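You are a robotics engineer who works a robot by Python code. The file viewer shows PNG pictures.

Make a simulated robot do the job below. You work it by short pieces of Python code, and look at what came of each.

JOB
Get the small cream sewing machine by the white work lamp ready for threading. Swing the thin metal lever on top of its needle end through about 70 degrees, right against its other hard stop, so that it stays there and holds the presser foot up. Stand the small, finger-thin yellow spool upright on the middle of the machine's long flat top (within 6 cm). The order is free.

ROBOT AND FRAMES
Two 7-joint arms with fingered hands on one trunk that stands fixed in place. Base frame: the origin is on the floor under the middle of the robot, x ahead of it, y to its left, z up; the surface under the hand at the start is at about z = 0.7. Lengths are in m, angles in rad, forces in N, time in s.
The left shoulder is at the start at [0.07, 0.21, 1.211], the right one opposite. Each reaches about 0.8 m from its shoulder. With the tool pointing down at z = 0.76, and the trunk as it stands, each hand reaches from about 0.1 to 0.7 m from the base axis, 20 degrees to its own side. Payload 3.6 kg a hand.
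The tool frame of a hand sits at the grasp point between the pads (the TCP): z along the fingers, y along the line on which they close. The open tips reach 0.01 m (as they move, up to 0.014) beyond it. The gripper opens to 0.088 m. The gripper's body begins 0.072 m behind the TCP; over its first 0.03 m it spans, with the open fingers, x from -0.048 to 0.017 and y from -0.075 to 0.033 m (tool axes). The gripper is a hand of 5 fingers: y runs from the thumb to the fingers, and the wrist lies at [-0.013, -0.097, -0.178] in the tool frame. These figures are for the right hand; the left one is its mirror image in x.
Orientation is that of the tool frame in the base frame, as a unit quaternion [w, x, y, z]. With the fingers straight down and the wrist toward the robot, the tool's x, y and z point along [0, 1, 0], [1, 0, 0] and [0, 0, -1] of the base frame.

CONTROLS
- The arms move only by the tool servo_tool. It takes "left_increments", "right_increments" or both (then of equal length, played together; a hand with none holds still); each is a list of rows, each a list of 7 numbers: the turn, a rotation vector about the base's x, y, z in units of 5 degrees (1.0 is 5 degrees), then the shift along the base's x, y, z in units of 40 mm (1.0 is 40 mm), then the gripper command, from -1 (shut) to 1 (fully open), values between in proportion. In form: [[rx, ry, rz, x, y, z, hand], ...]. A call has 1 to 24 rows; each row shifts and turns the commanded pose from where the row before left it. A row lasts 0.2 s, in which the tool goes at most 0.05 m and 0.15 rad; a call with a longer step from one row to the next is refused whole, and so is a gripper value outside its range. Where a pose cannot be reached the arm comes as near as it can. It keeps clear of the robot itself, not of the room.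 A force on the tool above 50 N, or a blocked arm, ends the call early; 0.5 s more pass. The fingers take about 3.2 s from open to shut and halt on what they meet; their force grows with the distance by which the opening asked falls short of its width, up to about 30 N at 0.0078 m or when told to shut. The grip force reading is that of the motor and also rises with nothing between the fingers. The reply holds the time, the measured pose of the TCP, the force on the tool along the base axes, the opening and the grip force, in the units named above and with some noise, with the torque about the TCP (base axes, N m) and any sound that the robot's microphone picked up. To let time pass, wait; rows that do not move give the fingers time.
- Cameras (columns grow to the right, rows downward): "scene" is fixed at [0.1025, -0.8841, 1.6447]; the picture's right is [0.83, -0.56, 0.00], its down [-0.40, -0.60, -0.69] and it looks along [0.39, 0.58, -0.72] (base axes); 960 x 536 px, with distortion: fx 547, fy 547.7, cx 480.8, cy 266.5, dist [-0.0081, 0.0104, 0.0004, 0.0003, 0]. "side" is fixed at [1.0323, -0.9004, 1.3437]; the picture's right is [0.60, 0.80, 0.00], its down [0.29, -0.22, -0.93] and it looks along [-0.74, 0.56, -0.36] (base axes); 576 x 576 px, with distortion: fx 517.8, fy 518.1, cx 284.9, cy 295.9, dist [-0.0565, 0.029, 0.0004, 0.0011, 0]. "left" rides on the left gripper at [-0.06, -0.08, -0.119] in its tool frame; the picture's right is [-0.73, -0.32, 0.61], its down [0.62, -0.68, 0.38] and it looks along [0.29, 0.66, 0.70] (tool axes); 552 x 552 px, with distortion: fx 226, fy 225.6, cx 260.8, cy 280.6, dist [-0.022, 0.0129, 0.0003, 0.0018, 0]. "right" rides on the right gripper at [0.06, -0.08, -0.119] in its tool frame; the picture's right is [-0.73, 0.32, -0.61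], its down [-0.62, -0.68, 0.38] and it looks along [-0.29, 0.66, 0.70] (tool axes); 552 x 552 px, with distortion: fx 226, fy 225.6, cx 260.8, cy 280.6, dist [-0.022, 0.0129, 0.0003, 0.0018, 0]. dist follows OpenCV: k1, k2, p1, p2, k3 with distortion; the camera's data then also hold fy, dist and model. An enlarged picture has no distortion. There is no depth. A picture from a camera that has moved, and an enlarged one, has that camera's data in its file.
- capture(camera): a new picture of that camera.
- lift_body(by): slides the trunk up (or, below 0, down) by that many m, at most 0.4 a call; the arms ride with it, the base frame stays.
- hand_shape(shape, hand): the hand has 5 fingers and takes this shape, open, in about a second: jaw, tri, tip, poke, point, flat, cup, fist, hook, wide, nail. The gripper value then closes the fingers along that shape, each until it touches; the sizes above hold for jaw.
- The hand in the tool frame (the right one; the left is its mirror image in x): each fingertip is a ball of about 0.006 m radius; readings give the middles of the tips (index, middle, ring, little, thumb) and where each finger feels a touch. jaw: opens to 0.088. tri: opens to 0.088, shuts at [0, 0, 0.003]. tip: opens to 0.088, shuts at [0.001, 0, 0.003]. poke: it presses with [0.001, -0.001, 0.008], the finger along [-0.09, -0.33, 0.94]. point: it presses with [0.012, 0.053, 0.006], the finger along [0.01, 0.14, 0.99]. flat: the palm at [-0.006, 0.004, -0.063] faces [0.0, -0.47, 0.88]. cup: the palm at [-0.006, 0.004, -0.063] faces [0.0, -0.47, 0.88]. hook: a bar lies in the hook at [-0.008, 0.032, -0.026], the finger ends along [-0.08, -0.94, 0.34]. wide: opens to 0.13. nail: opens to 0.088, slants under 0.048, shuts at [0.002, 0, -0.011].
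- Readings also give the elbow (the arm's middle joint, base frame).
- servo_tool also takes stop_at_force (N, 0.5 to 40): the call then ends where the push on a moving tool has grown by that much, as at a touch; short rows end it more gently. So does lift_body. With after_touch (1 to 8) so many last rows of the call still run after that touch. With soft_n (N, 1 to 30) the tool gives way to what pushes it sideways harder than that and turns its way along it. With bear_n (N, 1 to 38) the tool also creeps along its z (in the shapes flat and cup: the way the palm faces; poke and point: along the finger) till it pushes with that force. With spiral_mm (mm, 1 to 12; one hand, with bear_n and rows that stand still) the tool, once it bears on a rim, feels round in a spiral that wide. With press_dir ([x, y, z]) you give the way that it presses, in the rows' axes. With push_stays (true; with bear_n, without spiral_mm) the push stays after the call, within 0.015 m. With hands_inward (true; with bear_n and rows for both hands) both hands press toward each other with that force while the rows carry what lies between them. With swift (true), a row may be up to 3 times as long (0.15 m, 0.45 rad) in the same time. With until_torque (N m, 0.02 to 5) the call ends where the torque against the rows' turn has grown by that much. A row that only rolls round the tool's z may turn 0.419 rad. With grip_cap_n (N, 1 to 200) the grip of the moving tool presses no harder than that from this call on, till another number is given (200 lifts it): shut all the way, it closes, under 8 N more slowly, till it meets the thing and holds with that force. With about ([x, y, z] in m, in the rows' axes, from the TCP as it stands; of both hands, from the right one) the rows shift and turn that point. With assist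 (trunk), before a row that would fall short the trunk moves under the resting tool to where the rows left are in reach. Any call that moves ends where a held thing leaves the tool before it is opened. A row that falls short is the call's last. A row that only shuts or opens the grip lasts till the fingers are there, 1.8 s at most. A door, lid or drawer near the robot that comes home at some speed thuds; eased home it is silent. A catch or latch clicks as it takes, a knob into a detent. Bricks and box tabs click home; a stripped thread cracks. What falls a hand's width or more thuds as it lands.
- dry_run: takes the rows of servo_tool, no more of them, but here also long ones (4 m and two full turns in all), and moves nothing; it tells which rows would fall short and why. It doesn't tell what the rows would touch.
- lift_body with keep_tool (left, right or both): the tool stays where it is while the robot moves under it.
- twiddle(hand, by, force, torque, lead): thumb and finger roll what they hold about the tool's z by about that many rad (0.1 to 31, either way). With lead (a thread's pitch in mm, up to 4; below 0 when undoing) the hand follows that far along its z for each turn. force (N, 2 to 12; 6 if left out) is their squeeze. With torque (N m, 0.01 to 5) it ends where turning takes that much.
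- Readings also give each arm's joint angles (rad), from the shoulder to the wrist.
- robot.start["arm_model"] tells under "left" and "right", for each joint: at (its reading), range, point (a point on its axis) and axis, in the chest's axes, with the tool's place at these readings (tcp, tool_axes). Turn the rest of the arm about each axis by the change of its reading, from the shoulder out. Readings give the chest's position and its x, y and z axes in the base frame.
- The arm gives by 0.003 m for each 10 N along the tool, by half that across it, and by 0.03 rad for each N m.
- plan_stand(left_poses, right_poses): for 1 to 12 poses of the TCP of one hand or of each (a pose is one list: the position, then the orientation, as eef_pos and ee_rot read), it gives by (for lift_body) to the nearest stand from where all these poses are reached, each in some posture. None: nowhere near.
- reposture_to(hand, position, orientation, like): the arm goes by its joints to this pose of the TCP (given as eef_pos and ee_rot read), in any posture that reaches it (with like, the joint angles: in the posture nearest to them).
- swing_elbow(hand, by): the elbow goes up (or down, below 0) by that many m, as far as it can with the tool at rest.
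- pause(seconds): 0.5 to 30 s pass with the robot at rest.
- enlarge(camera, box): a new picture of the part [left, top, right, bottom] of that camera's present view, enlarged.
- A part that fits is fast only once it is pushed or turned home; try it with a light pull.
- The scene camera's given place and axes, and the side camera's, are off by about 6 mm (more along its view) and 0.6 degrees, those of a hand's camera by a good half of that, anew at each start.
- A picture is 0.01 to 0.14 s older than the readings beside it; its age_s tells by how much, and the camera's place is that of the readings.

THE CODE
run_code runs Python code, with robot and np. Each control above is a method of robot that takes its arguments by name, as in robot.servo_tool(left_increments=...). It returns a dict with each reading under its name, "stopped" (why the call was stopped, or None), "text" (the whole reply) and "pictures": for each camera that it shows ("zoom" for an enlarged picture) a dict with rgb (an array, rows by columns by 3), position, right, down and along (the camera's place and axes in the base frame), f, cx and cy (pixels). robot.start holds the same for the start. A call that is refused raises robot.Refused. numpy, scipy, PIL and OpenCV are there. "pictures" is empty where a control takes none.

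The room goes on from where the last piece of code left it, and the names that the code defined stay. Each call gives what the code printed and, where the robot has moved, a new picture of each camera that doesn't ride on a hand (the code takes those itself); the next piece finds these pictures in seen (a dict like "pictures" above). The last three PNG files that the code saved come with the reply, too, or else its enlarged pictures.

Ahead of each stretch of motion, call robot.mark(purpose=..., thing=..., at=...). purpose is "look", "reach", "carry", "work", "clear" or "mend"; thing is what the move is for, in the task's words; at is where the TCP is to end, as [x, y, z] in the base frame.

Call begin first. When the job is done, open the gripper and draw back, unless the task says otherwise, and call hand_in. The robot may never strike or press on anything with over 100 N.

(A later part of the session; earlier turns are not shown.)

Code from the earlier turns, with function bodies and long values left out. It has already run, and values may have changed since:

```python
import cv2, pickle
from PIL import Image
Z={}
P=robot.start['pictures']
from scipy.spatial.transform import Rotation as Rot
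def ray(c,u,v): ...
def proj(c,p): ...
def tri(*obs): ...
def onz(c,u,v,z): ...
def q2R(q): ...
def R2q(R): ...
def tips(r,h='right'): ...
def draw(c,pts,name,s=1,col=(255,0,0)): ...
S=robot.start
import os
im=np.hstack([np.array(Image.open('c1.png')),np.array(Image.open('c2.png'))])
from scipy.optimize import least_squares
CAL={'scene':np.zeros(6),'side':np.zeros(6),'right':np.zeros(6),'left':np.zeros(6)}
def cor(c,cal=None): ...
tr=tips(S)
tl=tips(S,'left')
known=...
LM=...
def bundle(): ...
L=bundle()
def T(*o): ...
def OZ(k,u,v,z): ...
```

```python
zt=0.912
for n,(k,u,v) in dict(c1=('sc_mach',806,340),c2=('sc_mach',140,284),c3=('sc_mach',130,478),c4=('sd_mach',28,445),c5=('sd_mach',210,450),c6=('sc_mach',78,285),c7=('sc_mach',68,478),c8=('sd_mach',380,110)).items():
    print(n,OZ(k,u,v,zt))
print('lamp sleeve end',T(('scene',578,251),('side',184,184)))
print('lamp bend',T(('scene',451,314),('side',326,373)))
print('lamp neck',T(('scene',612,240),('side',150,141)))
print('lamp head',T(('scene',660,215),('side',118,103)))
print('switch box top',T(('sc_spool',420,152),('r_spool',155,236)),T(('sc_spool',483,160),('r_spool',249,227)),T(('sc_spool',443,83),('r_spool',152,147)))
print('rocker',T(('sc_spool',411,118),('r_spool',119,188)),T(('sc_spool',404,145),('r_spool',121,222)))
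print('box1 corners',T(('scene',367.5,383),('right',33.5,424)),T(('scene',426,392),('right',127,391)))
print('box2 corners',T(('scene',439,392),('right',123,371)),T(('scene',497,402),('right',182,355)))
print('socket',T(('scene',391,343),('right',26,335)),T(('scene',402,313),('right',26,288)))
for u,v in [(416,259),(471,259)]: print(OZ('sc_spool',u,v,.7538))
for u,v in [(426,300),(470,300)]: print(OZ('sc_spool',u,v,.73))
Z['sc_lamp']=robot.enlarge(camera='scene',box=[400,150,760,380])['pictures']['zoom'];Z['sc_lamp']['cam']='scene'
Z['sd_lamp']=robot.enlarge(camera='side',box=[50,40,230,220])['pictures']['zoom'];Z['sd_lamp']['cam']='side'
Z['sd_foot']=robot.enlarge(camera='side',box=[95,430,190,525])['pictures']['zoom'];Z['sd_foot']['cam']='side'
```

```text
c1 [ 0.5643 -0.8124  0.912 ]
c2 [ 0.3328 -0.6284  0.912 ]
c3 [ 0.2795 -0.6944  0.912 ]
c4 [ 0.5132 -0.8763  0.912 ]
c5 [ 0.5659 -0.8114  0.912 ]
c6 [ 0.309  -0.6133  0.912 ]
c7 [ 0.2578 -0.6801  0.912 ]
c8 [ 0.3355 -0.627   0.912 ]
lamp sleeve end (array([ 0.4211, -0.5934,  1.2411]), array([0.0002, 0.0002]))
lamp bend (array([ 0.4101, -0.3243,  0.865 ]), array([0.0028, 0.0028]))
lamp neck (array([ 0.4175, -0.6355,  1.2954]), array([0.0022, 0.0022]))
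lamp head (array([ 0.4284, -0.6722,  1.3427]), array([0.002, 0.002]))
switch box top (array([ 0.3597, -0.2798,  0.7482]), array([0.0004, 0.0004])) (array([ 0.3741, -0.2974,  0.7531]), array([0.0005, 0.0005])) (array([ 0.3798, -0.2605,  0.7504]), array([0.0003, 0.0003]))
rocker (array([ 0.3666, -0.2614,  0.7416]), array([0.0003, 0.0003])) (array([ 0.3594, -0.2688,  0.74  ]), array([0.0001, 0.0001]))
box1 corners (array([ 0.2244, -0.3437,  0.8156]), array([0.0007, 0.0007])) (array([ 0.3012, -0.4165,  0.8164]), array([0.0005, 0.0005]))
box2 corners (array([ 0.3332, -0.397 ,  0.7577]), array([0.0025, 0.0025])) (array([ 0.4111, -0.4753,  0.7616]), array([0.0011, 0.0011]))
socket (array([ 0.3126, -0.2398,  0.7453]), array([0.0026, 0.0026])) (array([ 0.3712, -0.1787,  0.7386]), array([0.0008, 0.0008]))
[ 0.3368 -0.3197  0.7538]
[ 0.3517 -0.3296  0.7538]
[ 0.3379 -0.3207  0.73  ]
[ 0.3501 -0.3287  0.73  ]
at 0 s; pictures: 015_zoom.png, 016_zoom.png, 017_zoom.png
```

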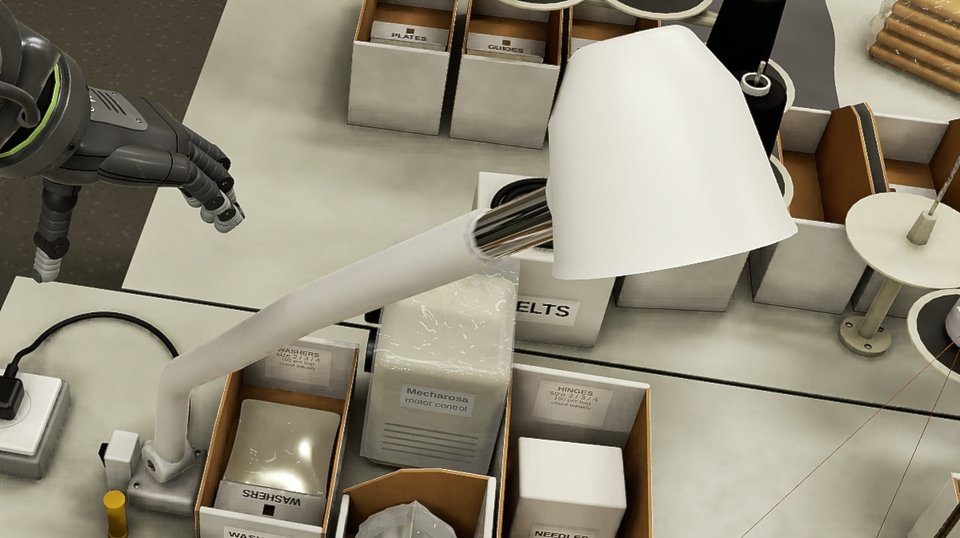

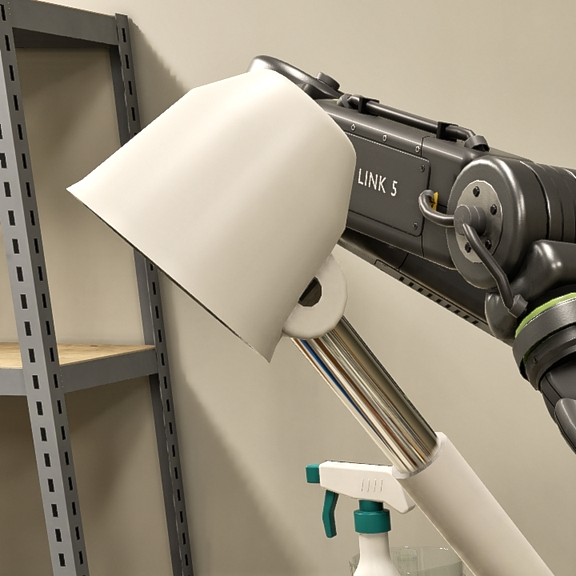

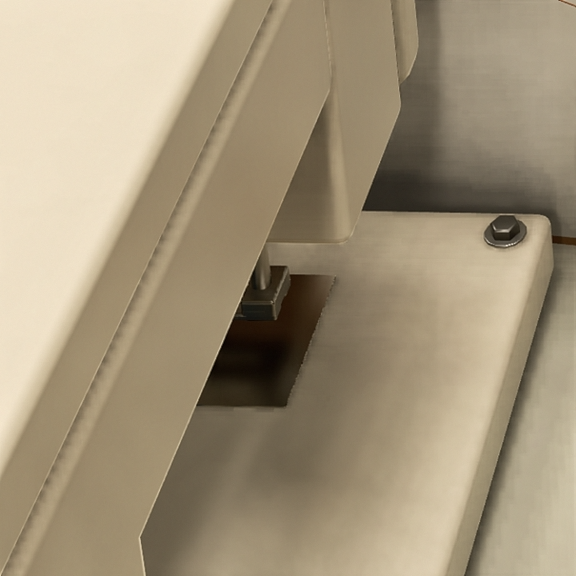

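```python
def plane(k,a,b):
    c=cor(Z[k]);o,d1=ray(c,*a);o,d2=ray(c,*b);n=np.cross(d1,d2);return o,n/np.linalg.norm(n)
def onpl(k,u,v,o,n):
    p,d=ray(cor(Z[k]),u,v);return p+d*((o-p)@n)/(d@n)
o,n=plane('sd_mach',(240,131),(548,249))
th0=onpl('sc_mach',222,476,o,n);th1=onpl('sc_mach',738,0,o,n);th2=onpl('sc_lamp',950,347,o,n)
print('thread',th0,th1,th2)
U=np.array([0.5643-0.3328,-0.8124+0.6284,0]);U/=np.linalg.norm(U);ZZ=np.array([0,0,1.]);V=np.cross(ZZ,U);M=np.array([U,V,ZZ])
print(U,V,(L['screw2']-L['screw'])/np.linalg.norm(L['screw2']-L['screw']))
piv=L['lbase']
for uv in [(263,335),(283,303),(307,274),(333,232),(355,190),(374,128)]:
    print(M@(onpl('sd_lever2',*uv,L['tip']+0.001*U,U)-piv))
print('tip',M@(L['tip']-piv))
for uv in [(185,320),(258,297),(310,315),(300,405),(0,297)]:
    print('bracket',M@(onpl('sd_lever2',*uv,piv-0.003*U,U)-piv))
mid=np.array([0.418,-0.749,0.912])
for t in np.linspace(0,.6,7): print('thr',M@(th0+(th2-th0)*t-mid))
def Rhead(phi,roll=0,pitch=0):
    a=np.radians(phi);y=np.array([np.cos(a),np.sin(a),0]);z=-ZZ;x=np.cross(y,z)
    R=np.array([x,y,z]).T
    return Rot.from_rotvec(y*np.radians(roll)).as_matrix()@Rot.from_rotvec(-x*np.radians(pitch)).as_matrix()@R
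def rows_from(p0,R0,poses,g):
    rows=[];g=np.broadcast_to(g,(len(poses),))
    for (p,R),gg in zip(poses,g):
        rv=Rot.from_matrix(R@R0.T).as_rotvec()
        rows.append(list(map(float,np.r_[np.degrees(rv)/5,(p-p0)/.04,gg])));p0,R0=p,R
    return rows
phiU=np.degrees(np.arctan2(U[1],U[0]))
p0=np.array(S['right_eef_pos']);R0=q2R(S['right_ee_rot'])
Rl=Rhead(phiU,-15);print(Rl, M@Rl[:,2])
d=robot.dry_run(right_increments=rows_from(p0,R0,[(L['tip']-0.04*Rl[:,2],Rl),(L['tip'],Rl),(L['tip']-0.045*V,Rhead(phiU,25))],0))
print(d)
```

```text
thread [ 0.3104 -0.7166  0.9184] [ 0.5999 -0.7043  1.0152] [ 0.7372 -0.6994  1.0619]
[ 0.7828 -0.6222  0.    ] [ 0.6222  0.7828 -0.    ] [ 0.7832 -0.6218 -0.0023]
[-0.0022 -0.0005 -0.001 ]
[-0.0022  0.0034  0.0052]
[-0.0022  0.008   0.0108]
[-0.0022  0.0131  0.0188]
[-0.0022  0.0174  0.0268]
[-0.0022  0.0216  0.0384]
tip [-0.0032  0.0211  0.0379]
bracket [-0.003  -0.0137  0.0012]
bracket [-0.003  -0.0009  0.0058]
bracket [-0.003   0.0075  0.0025]
bracket [-0.003   0.0042 -0.0149]
bracket [-0.003  -0.0445  0.0051]
thr [-0.1044 -0.0415  0.0064]
thr [-0.0721 -0.0136  0.0207]
thr [-0.0397  0.0143  0.0351]
thr [-0.0074  0.0422  0.0495]
thr [0.025  0.0701 0.0638]
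thr [0.0573 0.098  0.0782]
thr [0.0897 0.1259 0.0925]
[[ 0.601   0.7828 -0.161 ]
 [ 0.7562 -0.6222 -0.2026]
 [-0.2588 -0.     -0.9659]] [-0.     -0.2588 -0.9659]
{'stopped': None, 'text': 'every row is in reach\nright fingertips at the last pose, as now bent (base frame): [[0.357, -0.687, 0.966], [0.35, -0.698, 0.959], [0.341, -0.709, 0.956], [0.328, -0.722, 0.965], [0.276, -0.63, 0.965]]', 'every row is in reach': '', 'right fingertips at the last pose, as now bent (base frame)': [[0.357, -0.687, 0.966], [0.35, -0.698, 0.959], [0.341, -0.709, 0.956], [0.328, -0.722, 0.965], [0.276, -0.63, 0.965]], 'pictures': {}}
at 0 s; pictures: scene, side
```

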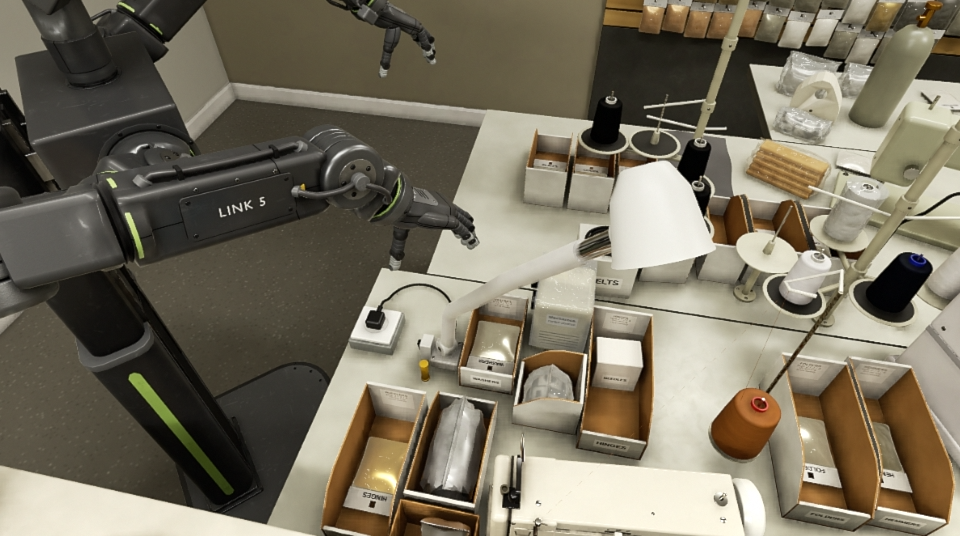

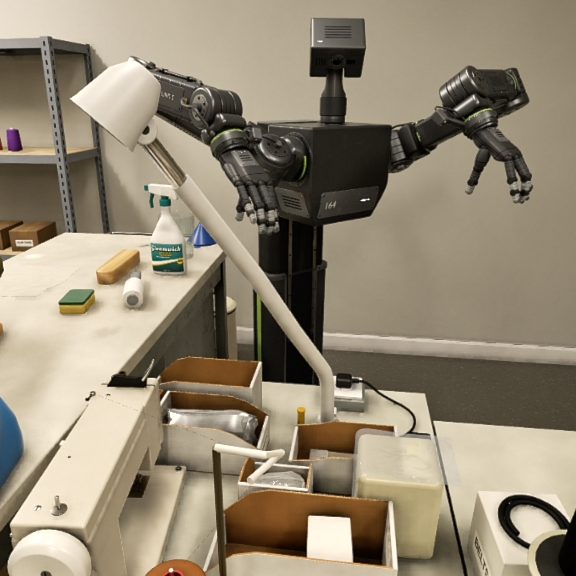

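```python
from scipy.spatial.transform import Slerp
from scipy.interpolate import CubicSpline
def gcmd(w): return float(np.clip(2*w/0.088-1,-1,1))
def hand_spheres(w):
    s=[]
    def seg(a,b,r0,r1=None,n=5):
        for t in np.linspace(0,1,n): s.append(np.r_[np.array(a)*(1-t)+np.array(b)*t,r0*(1-t)+(r1 or r0)*t])
    h=w/2+.006
    for x0,x1,act in [(0.011,.005,1),(-.006,-.009,1),(-.023,-.023,0),(-.039,-.036,0)]:
        yk=0.035+w*.2
        seg([x0,0.015,-.06],[x0,yk,-.035],.01)
        seg([x0,yk,-.035],[x1,h,.003] if act else [x1,h,-.005],.009,.0065)
        seg([x0*.6,-.04,-.11],[x0,0.01,-.065],.02,.013)
    seg([0,-.03,-.085],[0,-.03-w*.15,-.035],.015,.01);seg([0,-.03-w*.15,-.035],[0,-h,.002],.01,.0065)
    seg([-.013,-.055,-.122],[-.013,-.097,-.178],.04,.052)
    s.append(np.array([.06,-.085,-.125,.03]))
    return np.array(s)
CAPS={'post':([.405,-.318,.73],[.41,-.324,.865],.018),'larm':([.41,-.324,.865],[.421,-.635,1.295],.019),'head':([.428,-.66,1.35],[.428,-.69,1.33],.075),'thread':(th0,th2,0.)}
def segd(p,a,b):
    a=np.array(a);b=np.array(b);t=np.clip((p-a)@(b-a)/((b-a)@(b-a)),0,1);return np.linalg.norm(p-a-t[:,None]*(b-a),axis=1)
def clear(poses,ws):
    ws=np.broadcast_to(ws,(len(poses),));out={}
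    for i,((p,R),w) in enumerate(zip(poses,ws)):
        s=hand_spheres(w);c=p+s[:,:3]@R.T
        for k,(a,b,r) in CAPS.items():
            d=segd(c,a,b)-r-s[:,3];j=d.argmin()
            if k not in out or d[j]<out[k][0]: out[k]=(round(float(d[j]),3),i,s[j,:3].round(3).tolist())
    return out
def bez(ctrl,R0,R1,n,ease=True,rot=(0,1)):
    from scipy.special import comb
    ctrl=np.array(ctrl);m=len(ctrl)-1
    tt=np.linspace(0,1,400);pts=sum(comb(m,i)*((1-tt)**(m-i)*tt**i)[:,None]*ctrl[i] for i in range(m+1))
    s=np.r_[0,np.cumsum(np.linalg.norm(np.diff(pts,axis=0),axis=1))];s/=s[-1]
    v=np.minimum(1,np.minimum(np.arange(1,n+1)/3,np.arange(n,0,-1)/4)) if ease else np.ones(n)
    f=np.cumsum(v)/v.sum();sl=Slerp([0,1],Rot.from_matrix([R0,R1]))
    return [(np.array([np.interp(a,s,pts[:,k]) for k in range(3)]),sl(np.clip((a-rot[0])/(rot[1]-rot[0]),0,1)).as_matrix()) for a in f]
grasp=piv+M.T@np.array([-0.0032,0.0185,0.0305])
Rl=Rhead(phiU,-12)
pg=grasp-Rl@np.array([0,0,0.003])
pre=pg-0.03*Rl[:,2]
path=bez([p0,[.26,-.52,1.10],pre-0.07*Rl[:,2]+[-.02,0,0],pre],R0,Rl,14)
ws=np.linspace(.08,.03,14)
print(grasp,pre,clear(path,.088),clear(path,ws))
rows=rows_from(p0,R0,path,[gcmd(w) for w in ws]);print(np.array(rows).round(2))
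print(robot.dry_run(right_increments=rows)['text'])
```

```text
[ 0.3424 -0.628   0.9579] [ 0.3467 -0.6227  0.9902] {'post': (0.258, 13, [0.06, -0.085, -0.125]), 'larm': (0.032, 5, [0.011, 0.053, -0.035]), 'head': (0.122, 10, [-0.013, -0.097, -0.178]), 'thread': (0.062, 13, [-0.009, 0.05, 0.003])} {'post': (0.258, 13, [0.06, -0.085, -0.125]), 'larm': (0.035, 13, [0.06, -0.085, -0.125]), 'head': (0.122, 10, [-0.013, -0.097, -0.178]), 'thread': (0.08, 13, [-0.036, 0.021, -0.005])}
[[-0.07  0.02 -0.22 -0.1  -0.16 -0.08  0.82]
 [-0.14  0.05 -0.44 -0.19 -0.32 -0.16  0.73]
 [-0.2   0.07 -0.67 -0.23 -0.5  -0.25  0.64]
 [-0.2   0.07 -0.67 -0.15 -0.53 -0.26  0.56]
 [-0.2   0.07 -0.67 -0.07 -0.53 -0.28  0.47]
 [-0.2   0.07 -0.67  0.02 -0.53 -0.29  0.38]
 [-0.2   0.07 -0.67  0.09 -0.51 -0.31  0.29]
 [-0.2   0.07 -0.67  0.15 -0.49 -0.33  0.21]
 [-0.2   0.07 -0.67  0.19 -0.45 -0.36  0.12]
 [-0.2   0.07 -0.67  0.22 -0.4  -0.4   0.03]
 [-0.2   0.07 -0.67  0.23 -0.33 -0.45 -0.06]
 [-0.15  0.05 -0.5   0.15 -0.19 -0.39 -0.14]
 [-0.1   0.04 -0.33  0.08 -0.09 -0.28 -0.23]
 [-0.05  0.02 -0.17  0.03 -0.03 -0.15 -0.32]]
every row is in reach
right fingertips at the last pose, as now bent (base frame): [[0.387, -0.65, 0.987], [0.379, -0.661, 0.989], [0.371, -0.671, 0.995], [0.364, -0.678, 1.014], [0.306, -0.592, 0.989]]
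at 0 s; pictures: scene, side
```

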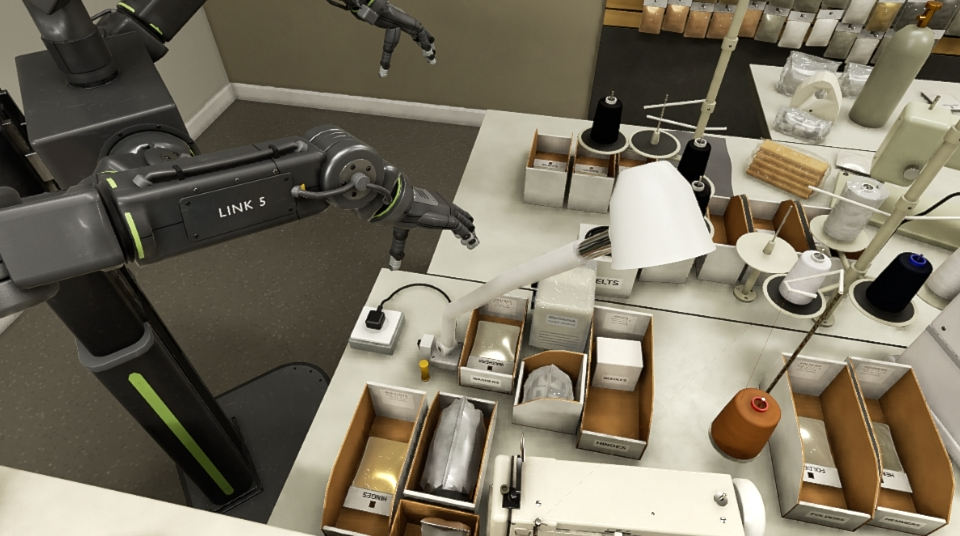

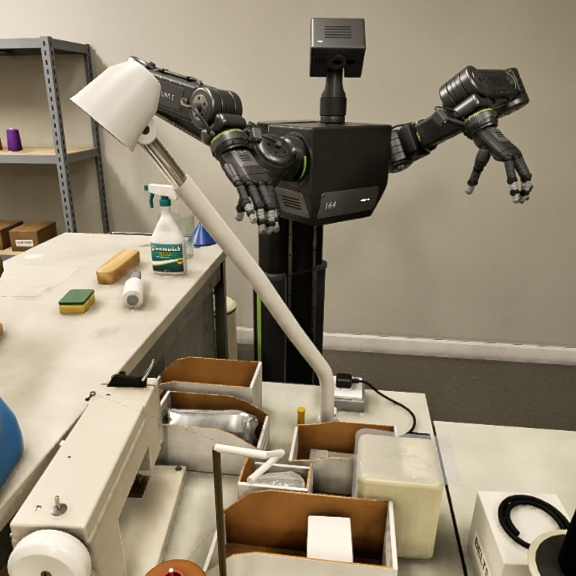

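```python
o,n=plane('scene',(0,466),(300,534))
e=[onpl('side',u,v,o,n) for u,v in [(224,250),(150,343),(30,470)]];print(e)
zt2=e[0][2]
print('spray',OZ('side',170,272,zt2),'brush',OZ('side',118,277,zt2),'sponge',OZ('side',77,308,zt2),'blue',OZ('side',22,455,zt2))
AM=S['arm_model']['right']
def fk(q):
    pts=[np.array(p,float) for p in AM['point']]+[np.array(AM['tcp'])];ax=[np.array(a,float) for a in AM['axis']];R=np.array(AM['tool_axes']).T
    for i in range(7):
        Q=Rot.from_rotvec(ax[i]/np.linalg.norm(ax[i])*(q[i]-AM['at'][i])).as_matrix()
        for j in range(i+1,8): pts[j]=pts[i]+Q@(pts[j]-pts[i])
        for j in range(i+1,7): ax[j]=Q@ax[j]
        R=Q@R
    return np.array(pts)+np.array(S['chest position']),R
lo,hi=np.array(AM['range']).T
def ik(p,R,q0):
    def f(q):
        a,b=fk(q);return np.r_[(a[-1]-p)*10,Rot.from_matrix(b@R.T).as_rotvec()*2,(q-q0)*.05]
    return least_squares(f,np.clip(q0,lo+1e-3,hi-1e-3),bounds=(lo,hi)).x
q=np.array(AM['at'])
for p,R in path[::3]+[path[-1]]:
    q=ik(p,R,q);a,_=fk(q);print(q.round(2),a[3],a[5])
```

```text
[array([-0.4862, -0.0033,  0.8431]), array([ 0.0161, -0.5019,  0.8254]), array([ 0.3351, -0.8281,  0.8415])]
spray [-0.3748 -0.2636  0.8431] brush [-0.4249 -0.4099  0.8431] sponge [-0.2504 -0.5837  0.8431] blue [ 0.294  -0.8301  0.8431]
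[ 0.79  2.36 -0.77  2.3   1.97 -0.73  0.18] [-0.06   -0.441   1.3697] [ 0.2292 -0.4366  1.3244]
[ 0.78  2.43 -0.94  2.27  1.85 -0.63  0.24] [-0.069  -0.4288  1.379 ] [ 0.2099 -0.4674  1.299 ]
[ 0.67  2.37 -1.03  2.16  1.6  -0.56  0.47] [-0.0425 -0.4433  1.3796] [ 0.2192 -0.5054  1.2641]
[ 0.61  2.17 -1.04  2.    1.27 -0.64  0.79] [-0.004  -0.4783  1.3455] [ 0.254  -0.5354  1.2195]
[ 0.58  1.99 -1.05  1.89  1.04 -0.75  1.02] [ 0.0265 -0.5009  1.3062] [ 0.2836 -0.5437  1.1729]
[ 0.58  1.98 -1.05  1.89  1.01 -0.77  1.05] [ 0.0296 -0.5027  1.3019] [ 0.2861 -0.5431  1.1667]
at 0 s; pictures: none, as the robot has not moved
```

```python
robot.mark(purpose='reach',thing='thin metal lever',at=pg.tolist())
r=robot.hand_shape(shape='tri',hand='right')
print(r['right_fingertips'])
cmd=[p0.copy(),R0.copy()]
def show(r):
    for k in ['stopped','clock','right_eef_pos','right_ee_rot','right_force','right_torque','right_gripper_width','right_gripper_force','right_fingertips','right_joint angles','right_elbow']: print(k,r.get(k))
    for k in r:
        if k not in S and k!='pictures': print(k,r[k])
def go(poses,g,**kw):
    global last
    rows=rows_from(cmd[0],cmd[1],poses,g)
    r=robot.servo_tool(right_increments=rows,**kw);last=r
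    if r['stopped']: cmd[:]=[np.array(r['right_eef_pos']),q2R(r['right_ee_rot'])]
    else: cmd[:]=[poses[-1][0].copy(),poses[-1][1].copy()]
    show(r);print('err',np.array(r['right_eef_pos'])-poses[-1][0],Rot.from_matrix(q2R(r['right_ee_rot'])@poses[-1][1].T).as_rotvec())
    return r
def zoom(name,cam,box):
    Z[name]=robot.enlarge(camera=cam,box=[int(b) for b in box])['pictures']['zoom'];Z[name]['cam']=cam;return Z[name]
def cap(name,cam):
    Z[name]=robot.capture(camera=cam)['pictures'][cam];Z[name]['cam']=cam;return Z[name]
r=go(path,[gcmd(w) for w in ws])
c=cap('r1','right');u,v=proj(cor(c),grasp)[0];print(u,v)
zoom('r1z','right',[u-70,v-70,u+70,v+70]);zoom('sd1','side',[95,305,195,405])
pts=np.vstack([tips(r),L['tip'],piv,grasp])
draw(cor(Z['r1']),pts,'a.png',2);draw(cor(Z['r1z']),pts,'b.png',2);draw(cor(Z['sd1']),pts,'c.png',2)
```

```text
[[0.007, 0.0489, 0.0023], [-0.007, 0.0495, 0.0035], [-0.0214, -0.0075, -0.0414], [-0.031, -0.007, -0.0456], [0.0003, -0.0506, 0.0009]]
stopped None
clock 5.0
right_eef_pos [0.346, -0.624, 0.9896]
right_ee_rot [0.046, 0.895, 0.433, -0.097]
right_force [0.2, -0.4, 0.4]
right_torque [0.04, -0.02, -0.02]
right_gripper_width 0.0287
right_gripper_force 0.1
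right_fingertips [[0.0063, 0.0209, 0.0042], [-0.0082, 0.0209, 0.0031], [-0.0212, -0.0065, -0.047], [-0.0309, -0.0068, -0.0522], [-0.0001, -0.021, 0.0015]]
right_joint angles [0.593, 1.981, -1.063, 1.895, 1.009, -0.775, 1.045]
right_elbow [0.0251, -0.504, 1.3016]
right joints allow a turn about the tool's z of [0.698, -0.349]
err [-0.0007 -0.0013 -0.0006] [-0.0034  0.0048  0.0018]
232.1348239805496 337.32543961232864
at 5 s; pictures: scene, side, a.png, b.png, c.png
```

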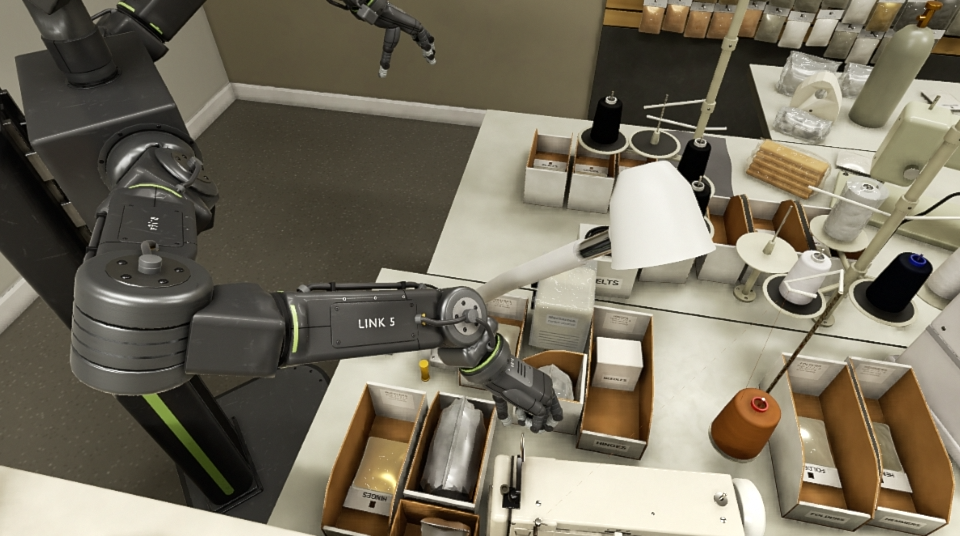

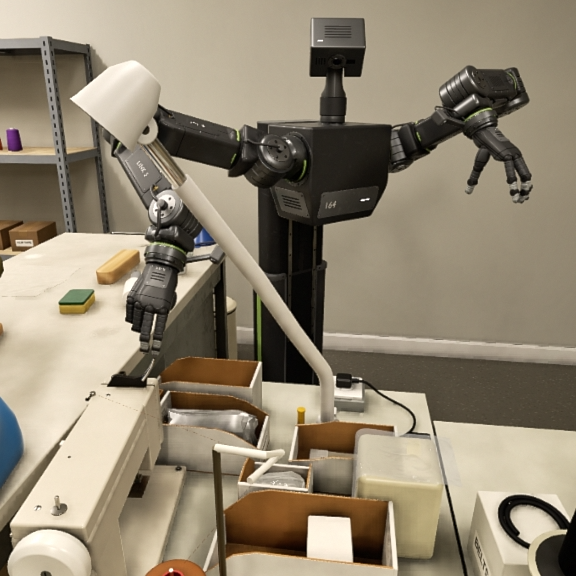

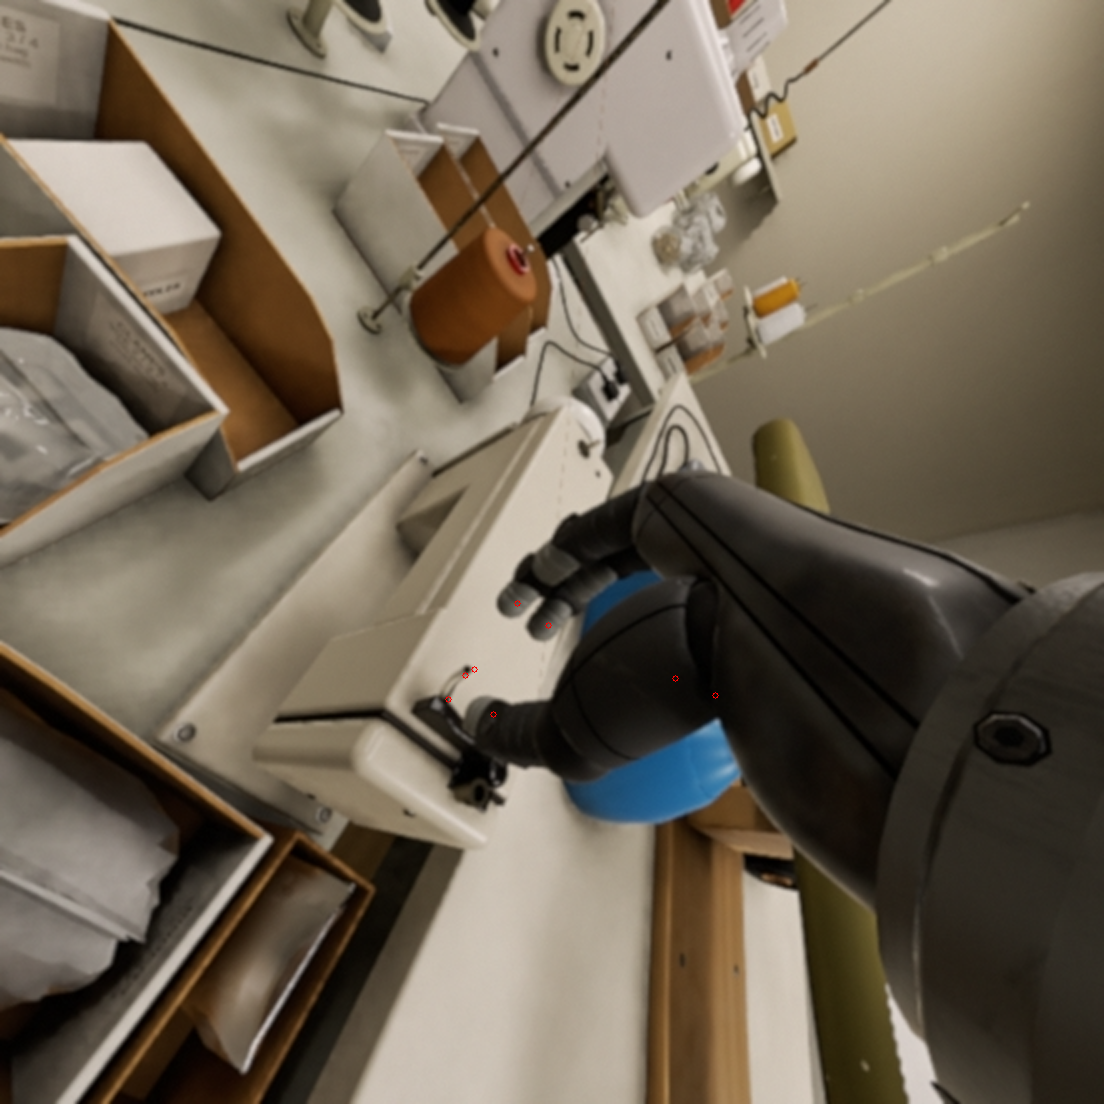

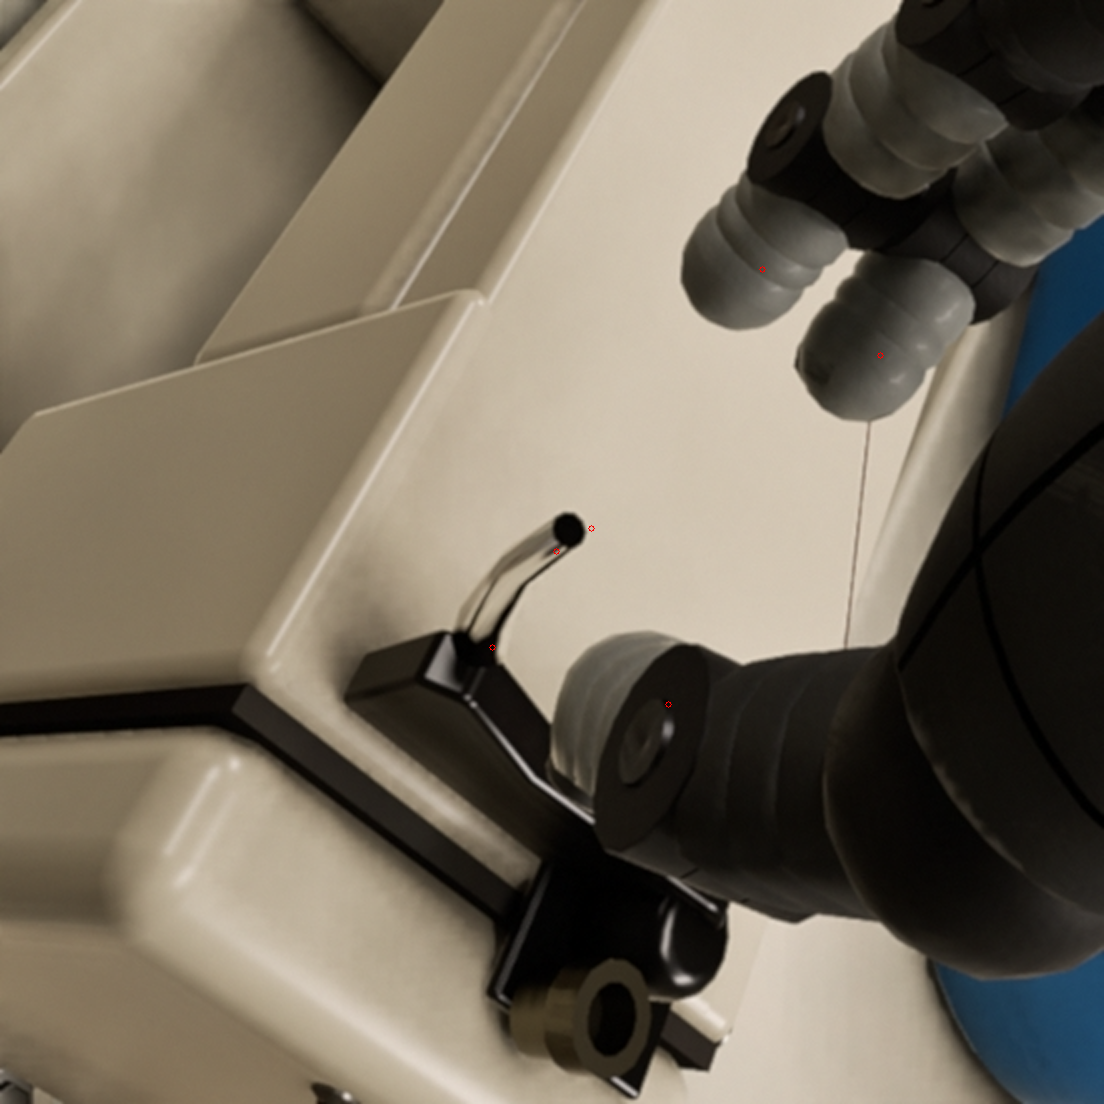

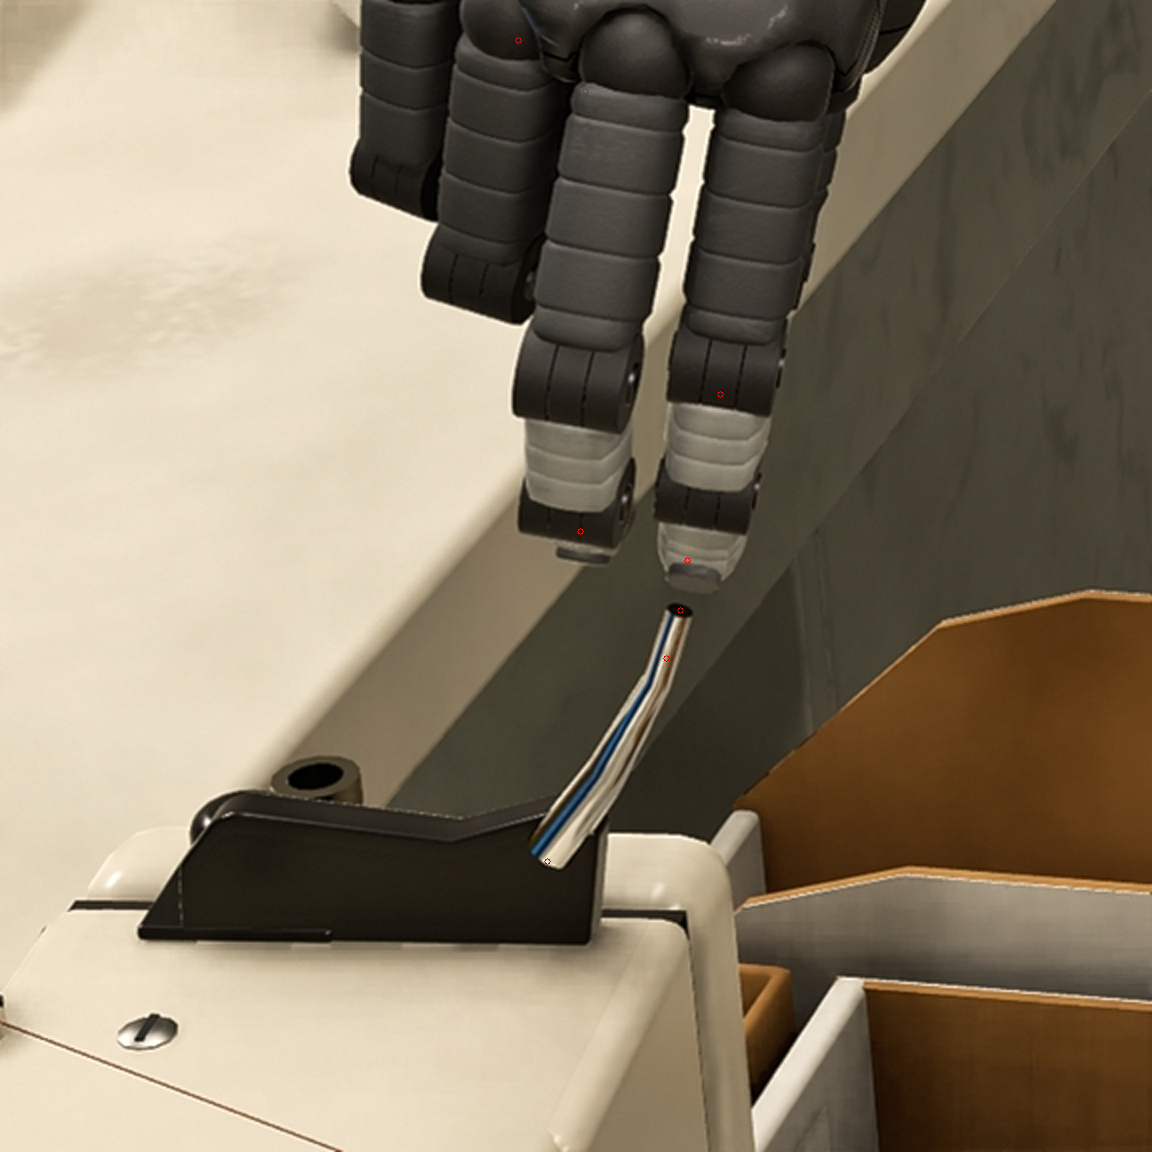

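```python
t1=tips(r)
known+=[('r1z',737/2,272/2,t1[0]),('r1z',860/2,362/2,t1[1]),('sd1',694/2,548/2,t1[0]),('sd1',578/2,520/2,t1[1])]
LM['tip'].append(('r1z',568/2,529/2));LM['tube'].append(('r1z',613/2,1020/2))
L=bundle()
piv=L['lbase'];print(M@(L['tip']-piv))
grasp=L['tip']+M.T@np.array([0,-0.0024,-0.007])
pg2=grasp-Rl@np.array([-0.0007,0,0.003]);print(pg2-pg)
if np.linalg.norm(pg2-pg)<0.004:
    pg=pg2+np.array([0.0004,0.0008,0.0004])
    robot.mark(purpose='reach',thing='thin metal lever',at=pg.tolist())
    poses=bez([cmd[0],pg],Rl,Rl,5)+[(pg,Rl)]*2
    r=go(poses,[gcmd(w) for w in [.027,.024,.021,.018,.014,0,0]],grip_cap_n=12)
    c=cap('r2','right');u,v=proj(cor(c),grasp)[0]
    zoom('r2z','right',[u-50,v-50,u+50,v+50]);zoom('sd2','side',[95,320,195,420]);zoom('sc2','scene',[450,400,610,490])
```

```text
scene [-0.0053  0.0007 -0.0069 -0.001  -0.0067 -0.0029]
side [ 0.0054  0.006  -0.0047  0.004  -0.0013 -0.0042]
right [ 0.001  -0.004   0.0054  0.0015 -0.0027  0.0056]
cost 12.451921630652564 124
tip [ 0.3448 -0.6261  0.9648] [0.0008 0.0007 0.0008] [0.0001 0.0001 0.0001 0.0002]
screw [ 0.3211 -0.6978  0.9127] [0.0009 0.0008 0.001 ] [0.     0.0001 0.0001]
guide [ 0.306  -0.7166  0.9169] [0.0009 0.0009 0.001 ] [0.0002 0.0001 0.0002]
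tube [ 0.2913 -0.6612  0.9269] [0.0008 0.0008 0.0009] [0.0001 0.0001 0.0003 0.0003]
spool [ 0.345  -0.3252  0.7536] [0.0011 0.0012 0.0017] [0.0003 0.0002 0.0001]
spoolb [ 0.3449 -0.3251  0.7033] [0.0013 0.0014 0.0026] [0. 0.]
lscrew [ 0.3749 -0.3078  0.7288] [0.0012 0.0015 0.0027] [0.0002 0.0002]
lscrew2 [ 0.3898 -0.3089  0.7473] [0.0012 0.0015 0.0026] [0.0001 0.0001]
sscrew [ 0.4384 -0.791   0.9127] [0.0011 0.001  0.0011] [0.0001 0.0001]
screw2 [ 0.509  -0.8467  0.9124] [0.0012 0.0011 0.0013] [0. 0.]
pin [ 0.5266 -0.8276  0.9314] [0.0012 0.001  0.0012] [0.0001 0.0001]
cone [ 0.6887 -0.7663  0.9292] [0.0014 0.001  0.0014] [0.0002 0.0002]
lbase [ 0.3342 -0.6447  0.9269] [0.0009 0.0008 0.001 ] [0.0003 0.0003]
boxc [ 0.3921 -0.3776  0.764 ] [0.001  0.0011 0.0016] [0.0001 0.0001 0.0001]
[-0.0032  0.0211  0.038 ]
[ 0.0013  0.0005 -0.0002]
stopped None
clock 7.8
right_eef_pos [0.3426, -0.6263, 0.9623]
right_ee_rot [0.046, 0.895, 0.432, -0.098]
right_force [-3.9, 2.9, 1.3]
right_torque [0.01, -0.01, 0.01]
right_gripper_width 0.0
right_gripper_force 11.9
right_fingertips [[0.0067, -0.0008, 0.001], [-0.0071, 0.0004, 0.0012], [-0.0213, -0.0057, -0.0498], [-0.03, -0.0063, -0.0556], [0.0001, -0.0038, 0.0017]]
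right_joint angles [0.583, 1.941, -1.124, 1.874, 0.923, -0.735, 1.115]
right_elbow [0.0321, -0.5051, 1.2887]
left_mean force [0.22, -0.1, -0.12]
right_mean force [-1.27, 1.22, -0.13]
right_touch [None, None, None, None, [-0.0001, -0.0002, 0.0016]]
right joints allow a turn about the tool's z of [0.698, -0.349]
err [-0.0019 -0.0001  0.0013] [-0.0045  0.0065 -0.0001]
at 8 s; pictures: scene, side, 030_zoom.png, 031_zoom.png, 032_zoom.png
```

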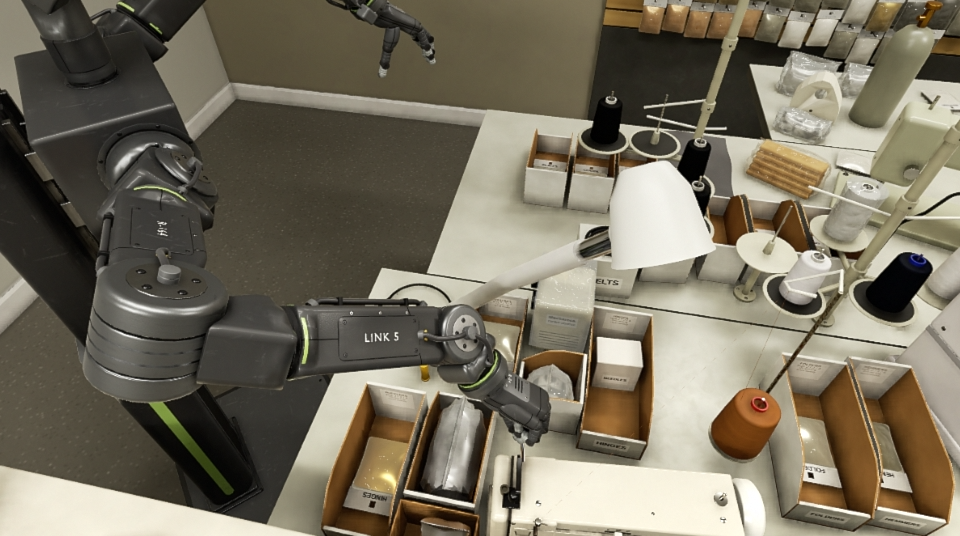

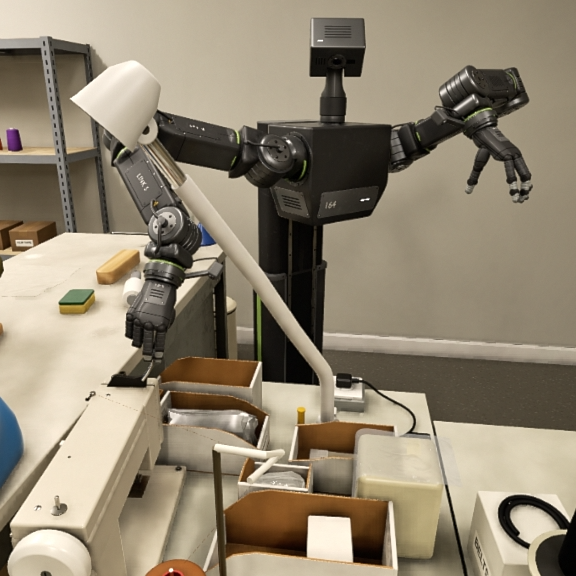

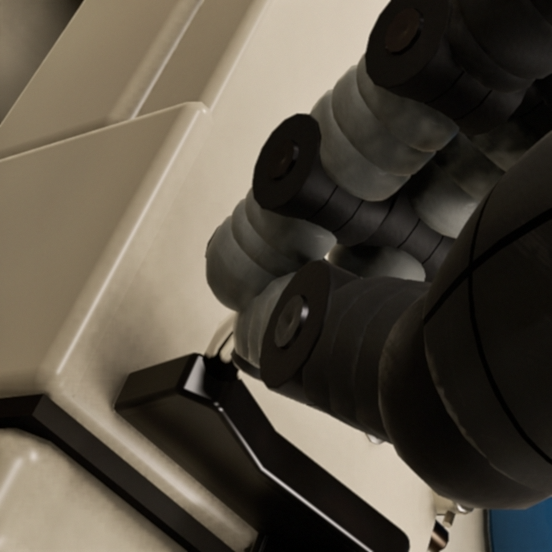

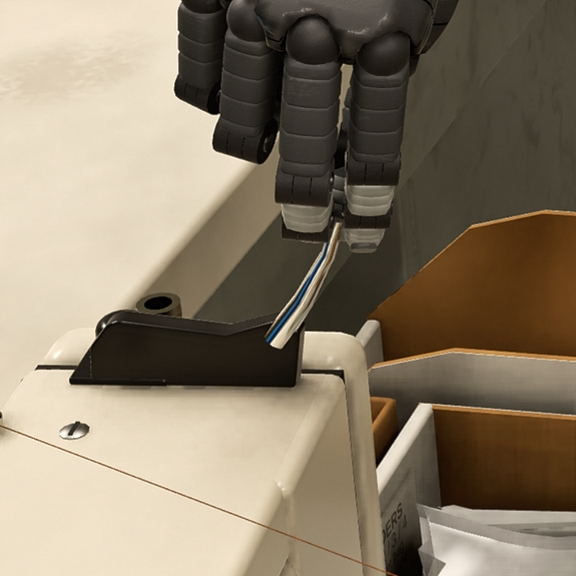

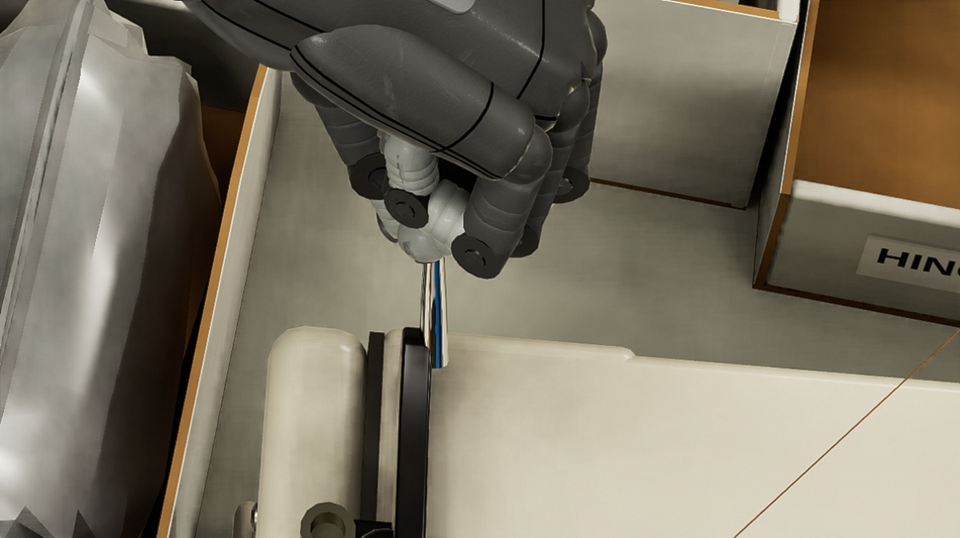

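```python
rel=M@(cmd[0]-piv);print(rel)
a0=np.degrees(np.arctan2(rel[1],rel[2]));r0=np.hypot(rel[1],rel[2]);u0=rel[0];print(a0,r0)
def lev(th,dr=0.004,k=0.7):
    a=np.radians(a0-th);rr=r0-dr
    return piv+M.T@np.array([u0-0.0005,rr*np.sin(a),rr*np.cos(a)]),Rhead(phiU,-12+k*th)
full=[lev(t) for t in np.linspace(5,78,12)]
print(robot.dry_run(right_increments=rows_from(cmd[0],cmd[1],full,-1))['text'],clear(full,0))
robot.mark(purpose='work',thing='thin metal lever',at=lev(70)[0].tolist())
poses=[lev(t,d) for t,d in zip([1,2.5,4,5.5,7,8.5,10,12],[.001,.002,.003,.0035,.004,.004,.004,.004])]
r=go(poses,-1,stop_at_force=7)
print(M@np.array(r['right_force']))
zoom('sd3','side',[95,320,195,420]);zoom('sd_foot3','side',[95,430,190,525])
draw(cor(Z['sd3']),np.vstack([tips(r),L['tip'],piv]),'a.png',2)
Image.fromarray(np.hstack([Z['sd_foot']['rgb'],Z['sd_foot3']['rgb']])).save('b.png')
```

```text
[-0.0034  0.0209  0.0342]
31.455665901071075 0.040056792498505175
every row is in reach
right fingertips at the last pose, as now bent (base frame): [[0.317, -0.658, 0.956], [0.311, -0.666, 0.946], [0.278, -0.698, 0.975], [0.272, -0.706, 0.972], [0.311, -0.659, 0.95]] {'post': (0.249, 0, [0.06, -0.085, -0.125]), 'larm': (0.05, 0, [0.06, -0.085, -0.125]), 'head': (0.151, 1, [-0.013, -0.097, -0.178]), 'thread': (0.017, 11, [-0.038, 0.02, -0.02])}
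stopped None
clock 9.9
right_eef_pos [0.3374, -0.6307, 0.9629]
right_ee_rot [0.013, 0.899, 0.437, -0.032]
right_force [-3.8, 4.1, 2.1]
right_torque [0.04, -0.05, 0.04]
right_gripper_width 0.0
right_gripper_force 12.3
right_fingertips [[0.0067, 0.0017, 0.0024], [-0.0079, -0.0008, 0.0002], [-0.0213, -0.0034, -0.0547], [-0.0311, -0.0041, -0.0583], [0.0, -0.003, 0.0004]]
right_joint angles [0.588, 1.986, -1.183, 1.817, 1.1, -0.531, 1.025]
right_elbow [0.0253, -0.4986, 1.3013]
right_touch [None, None, None, None, [0.0005, -0.001, 0.0007]]
right joints allow a turn about the tool's z of [1.047, -0.175]
err [-0.0012  0.0021  0.002 ] [-0.0019  0.0074  0.0056]
[-5.5259  0.8452  2.1   ]
at 10 s; pictures: scene, side, a.png, b.png
```

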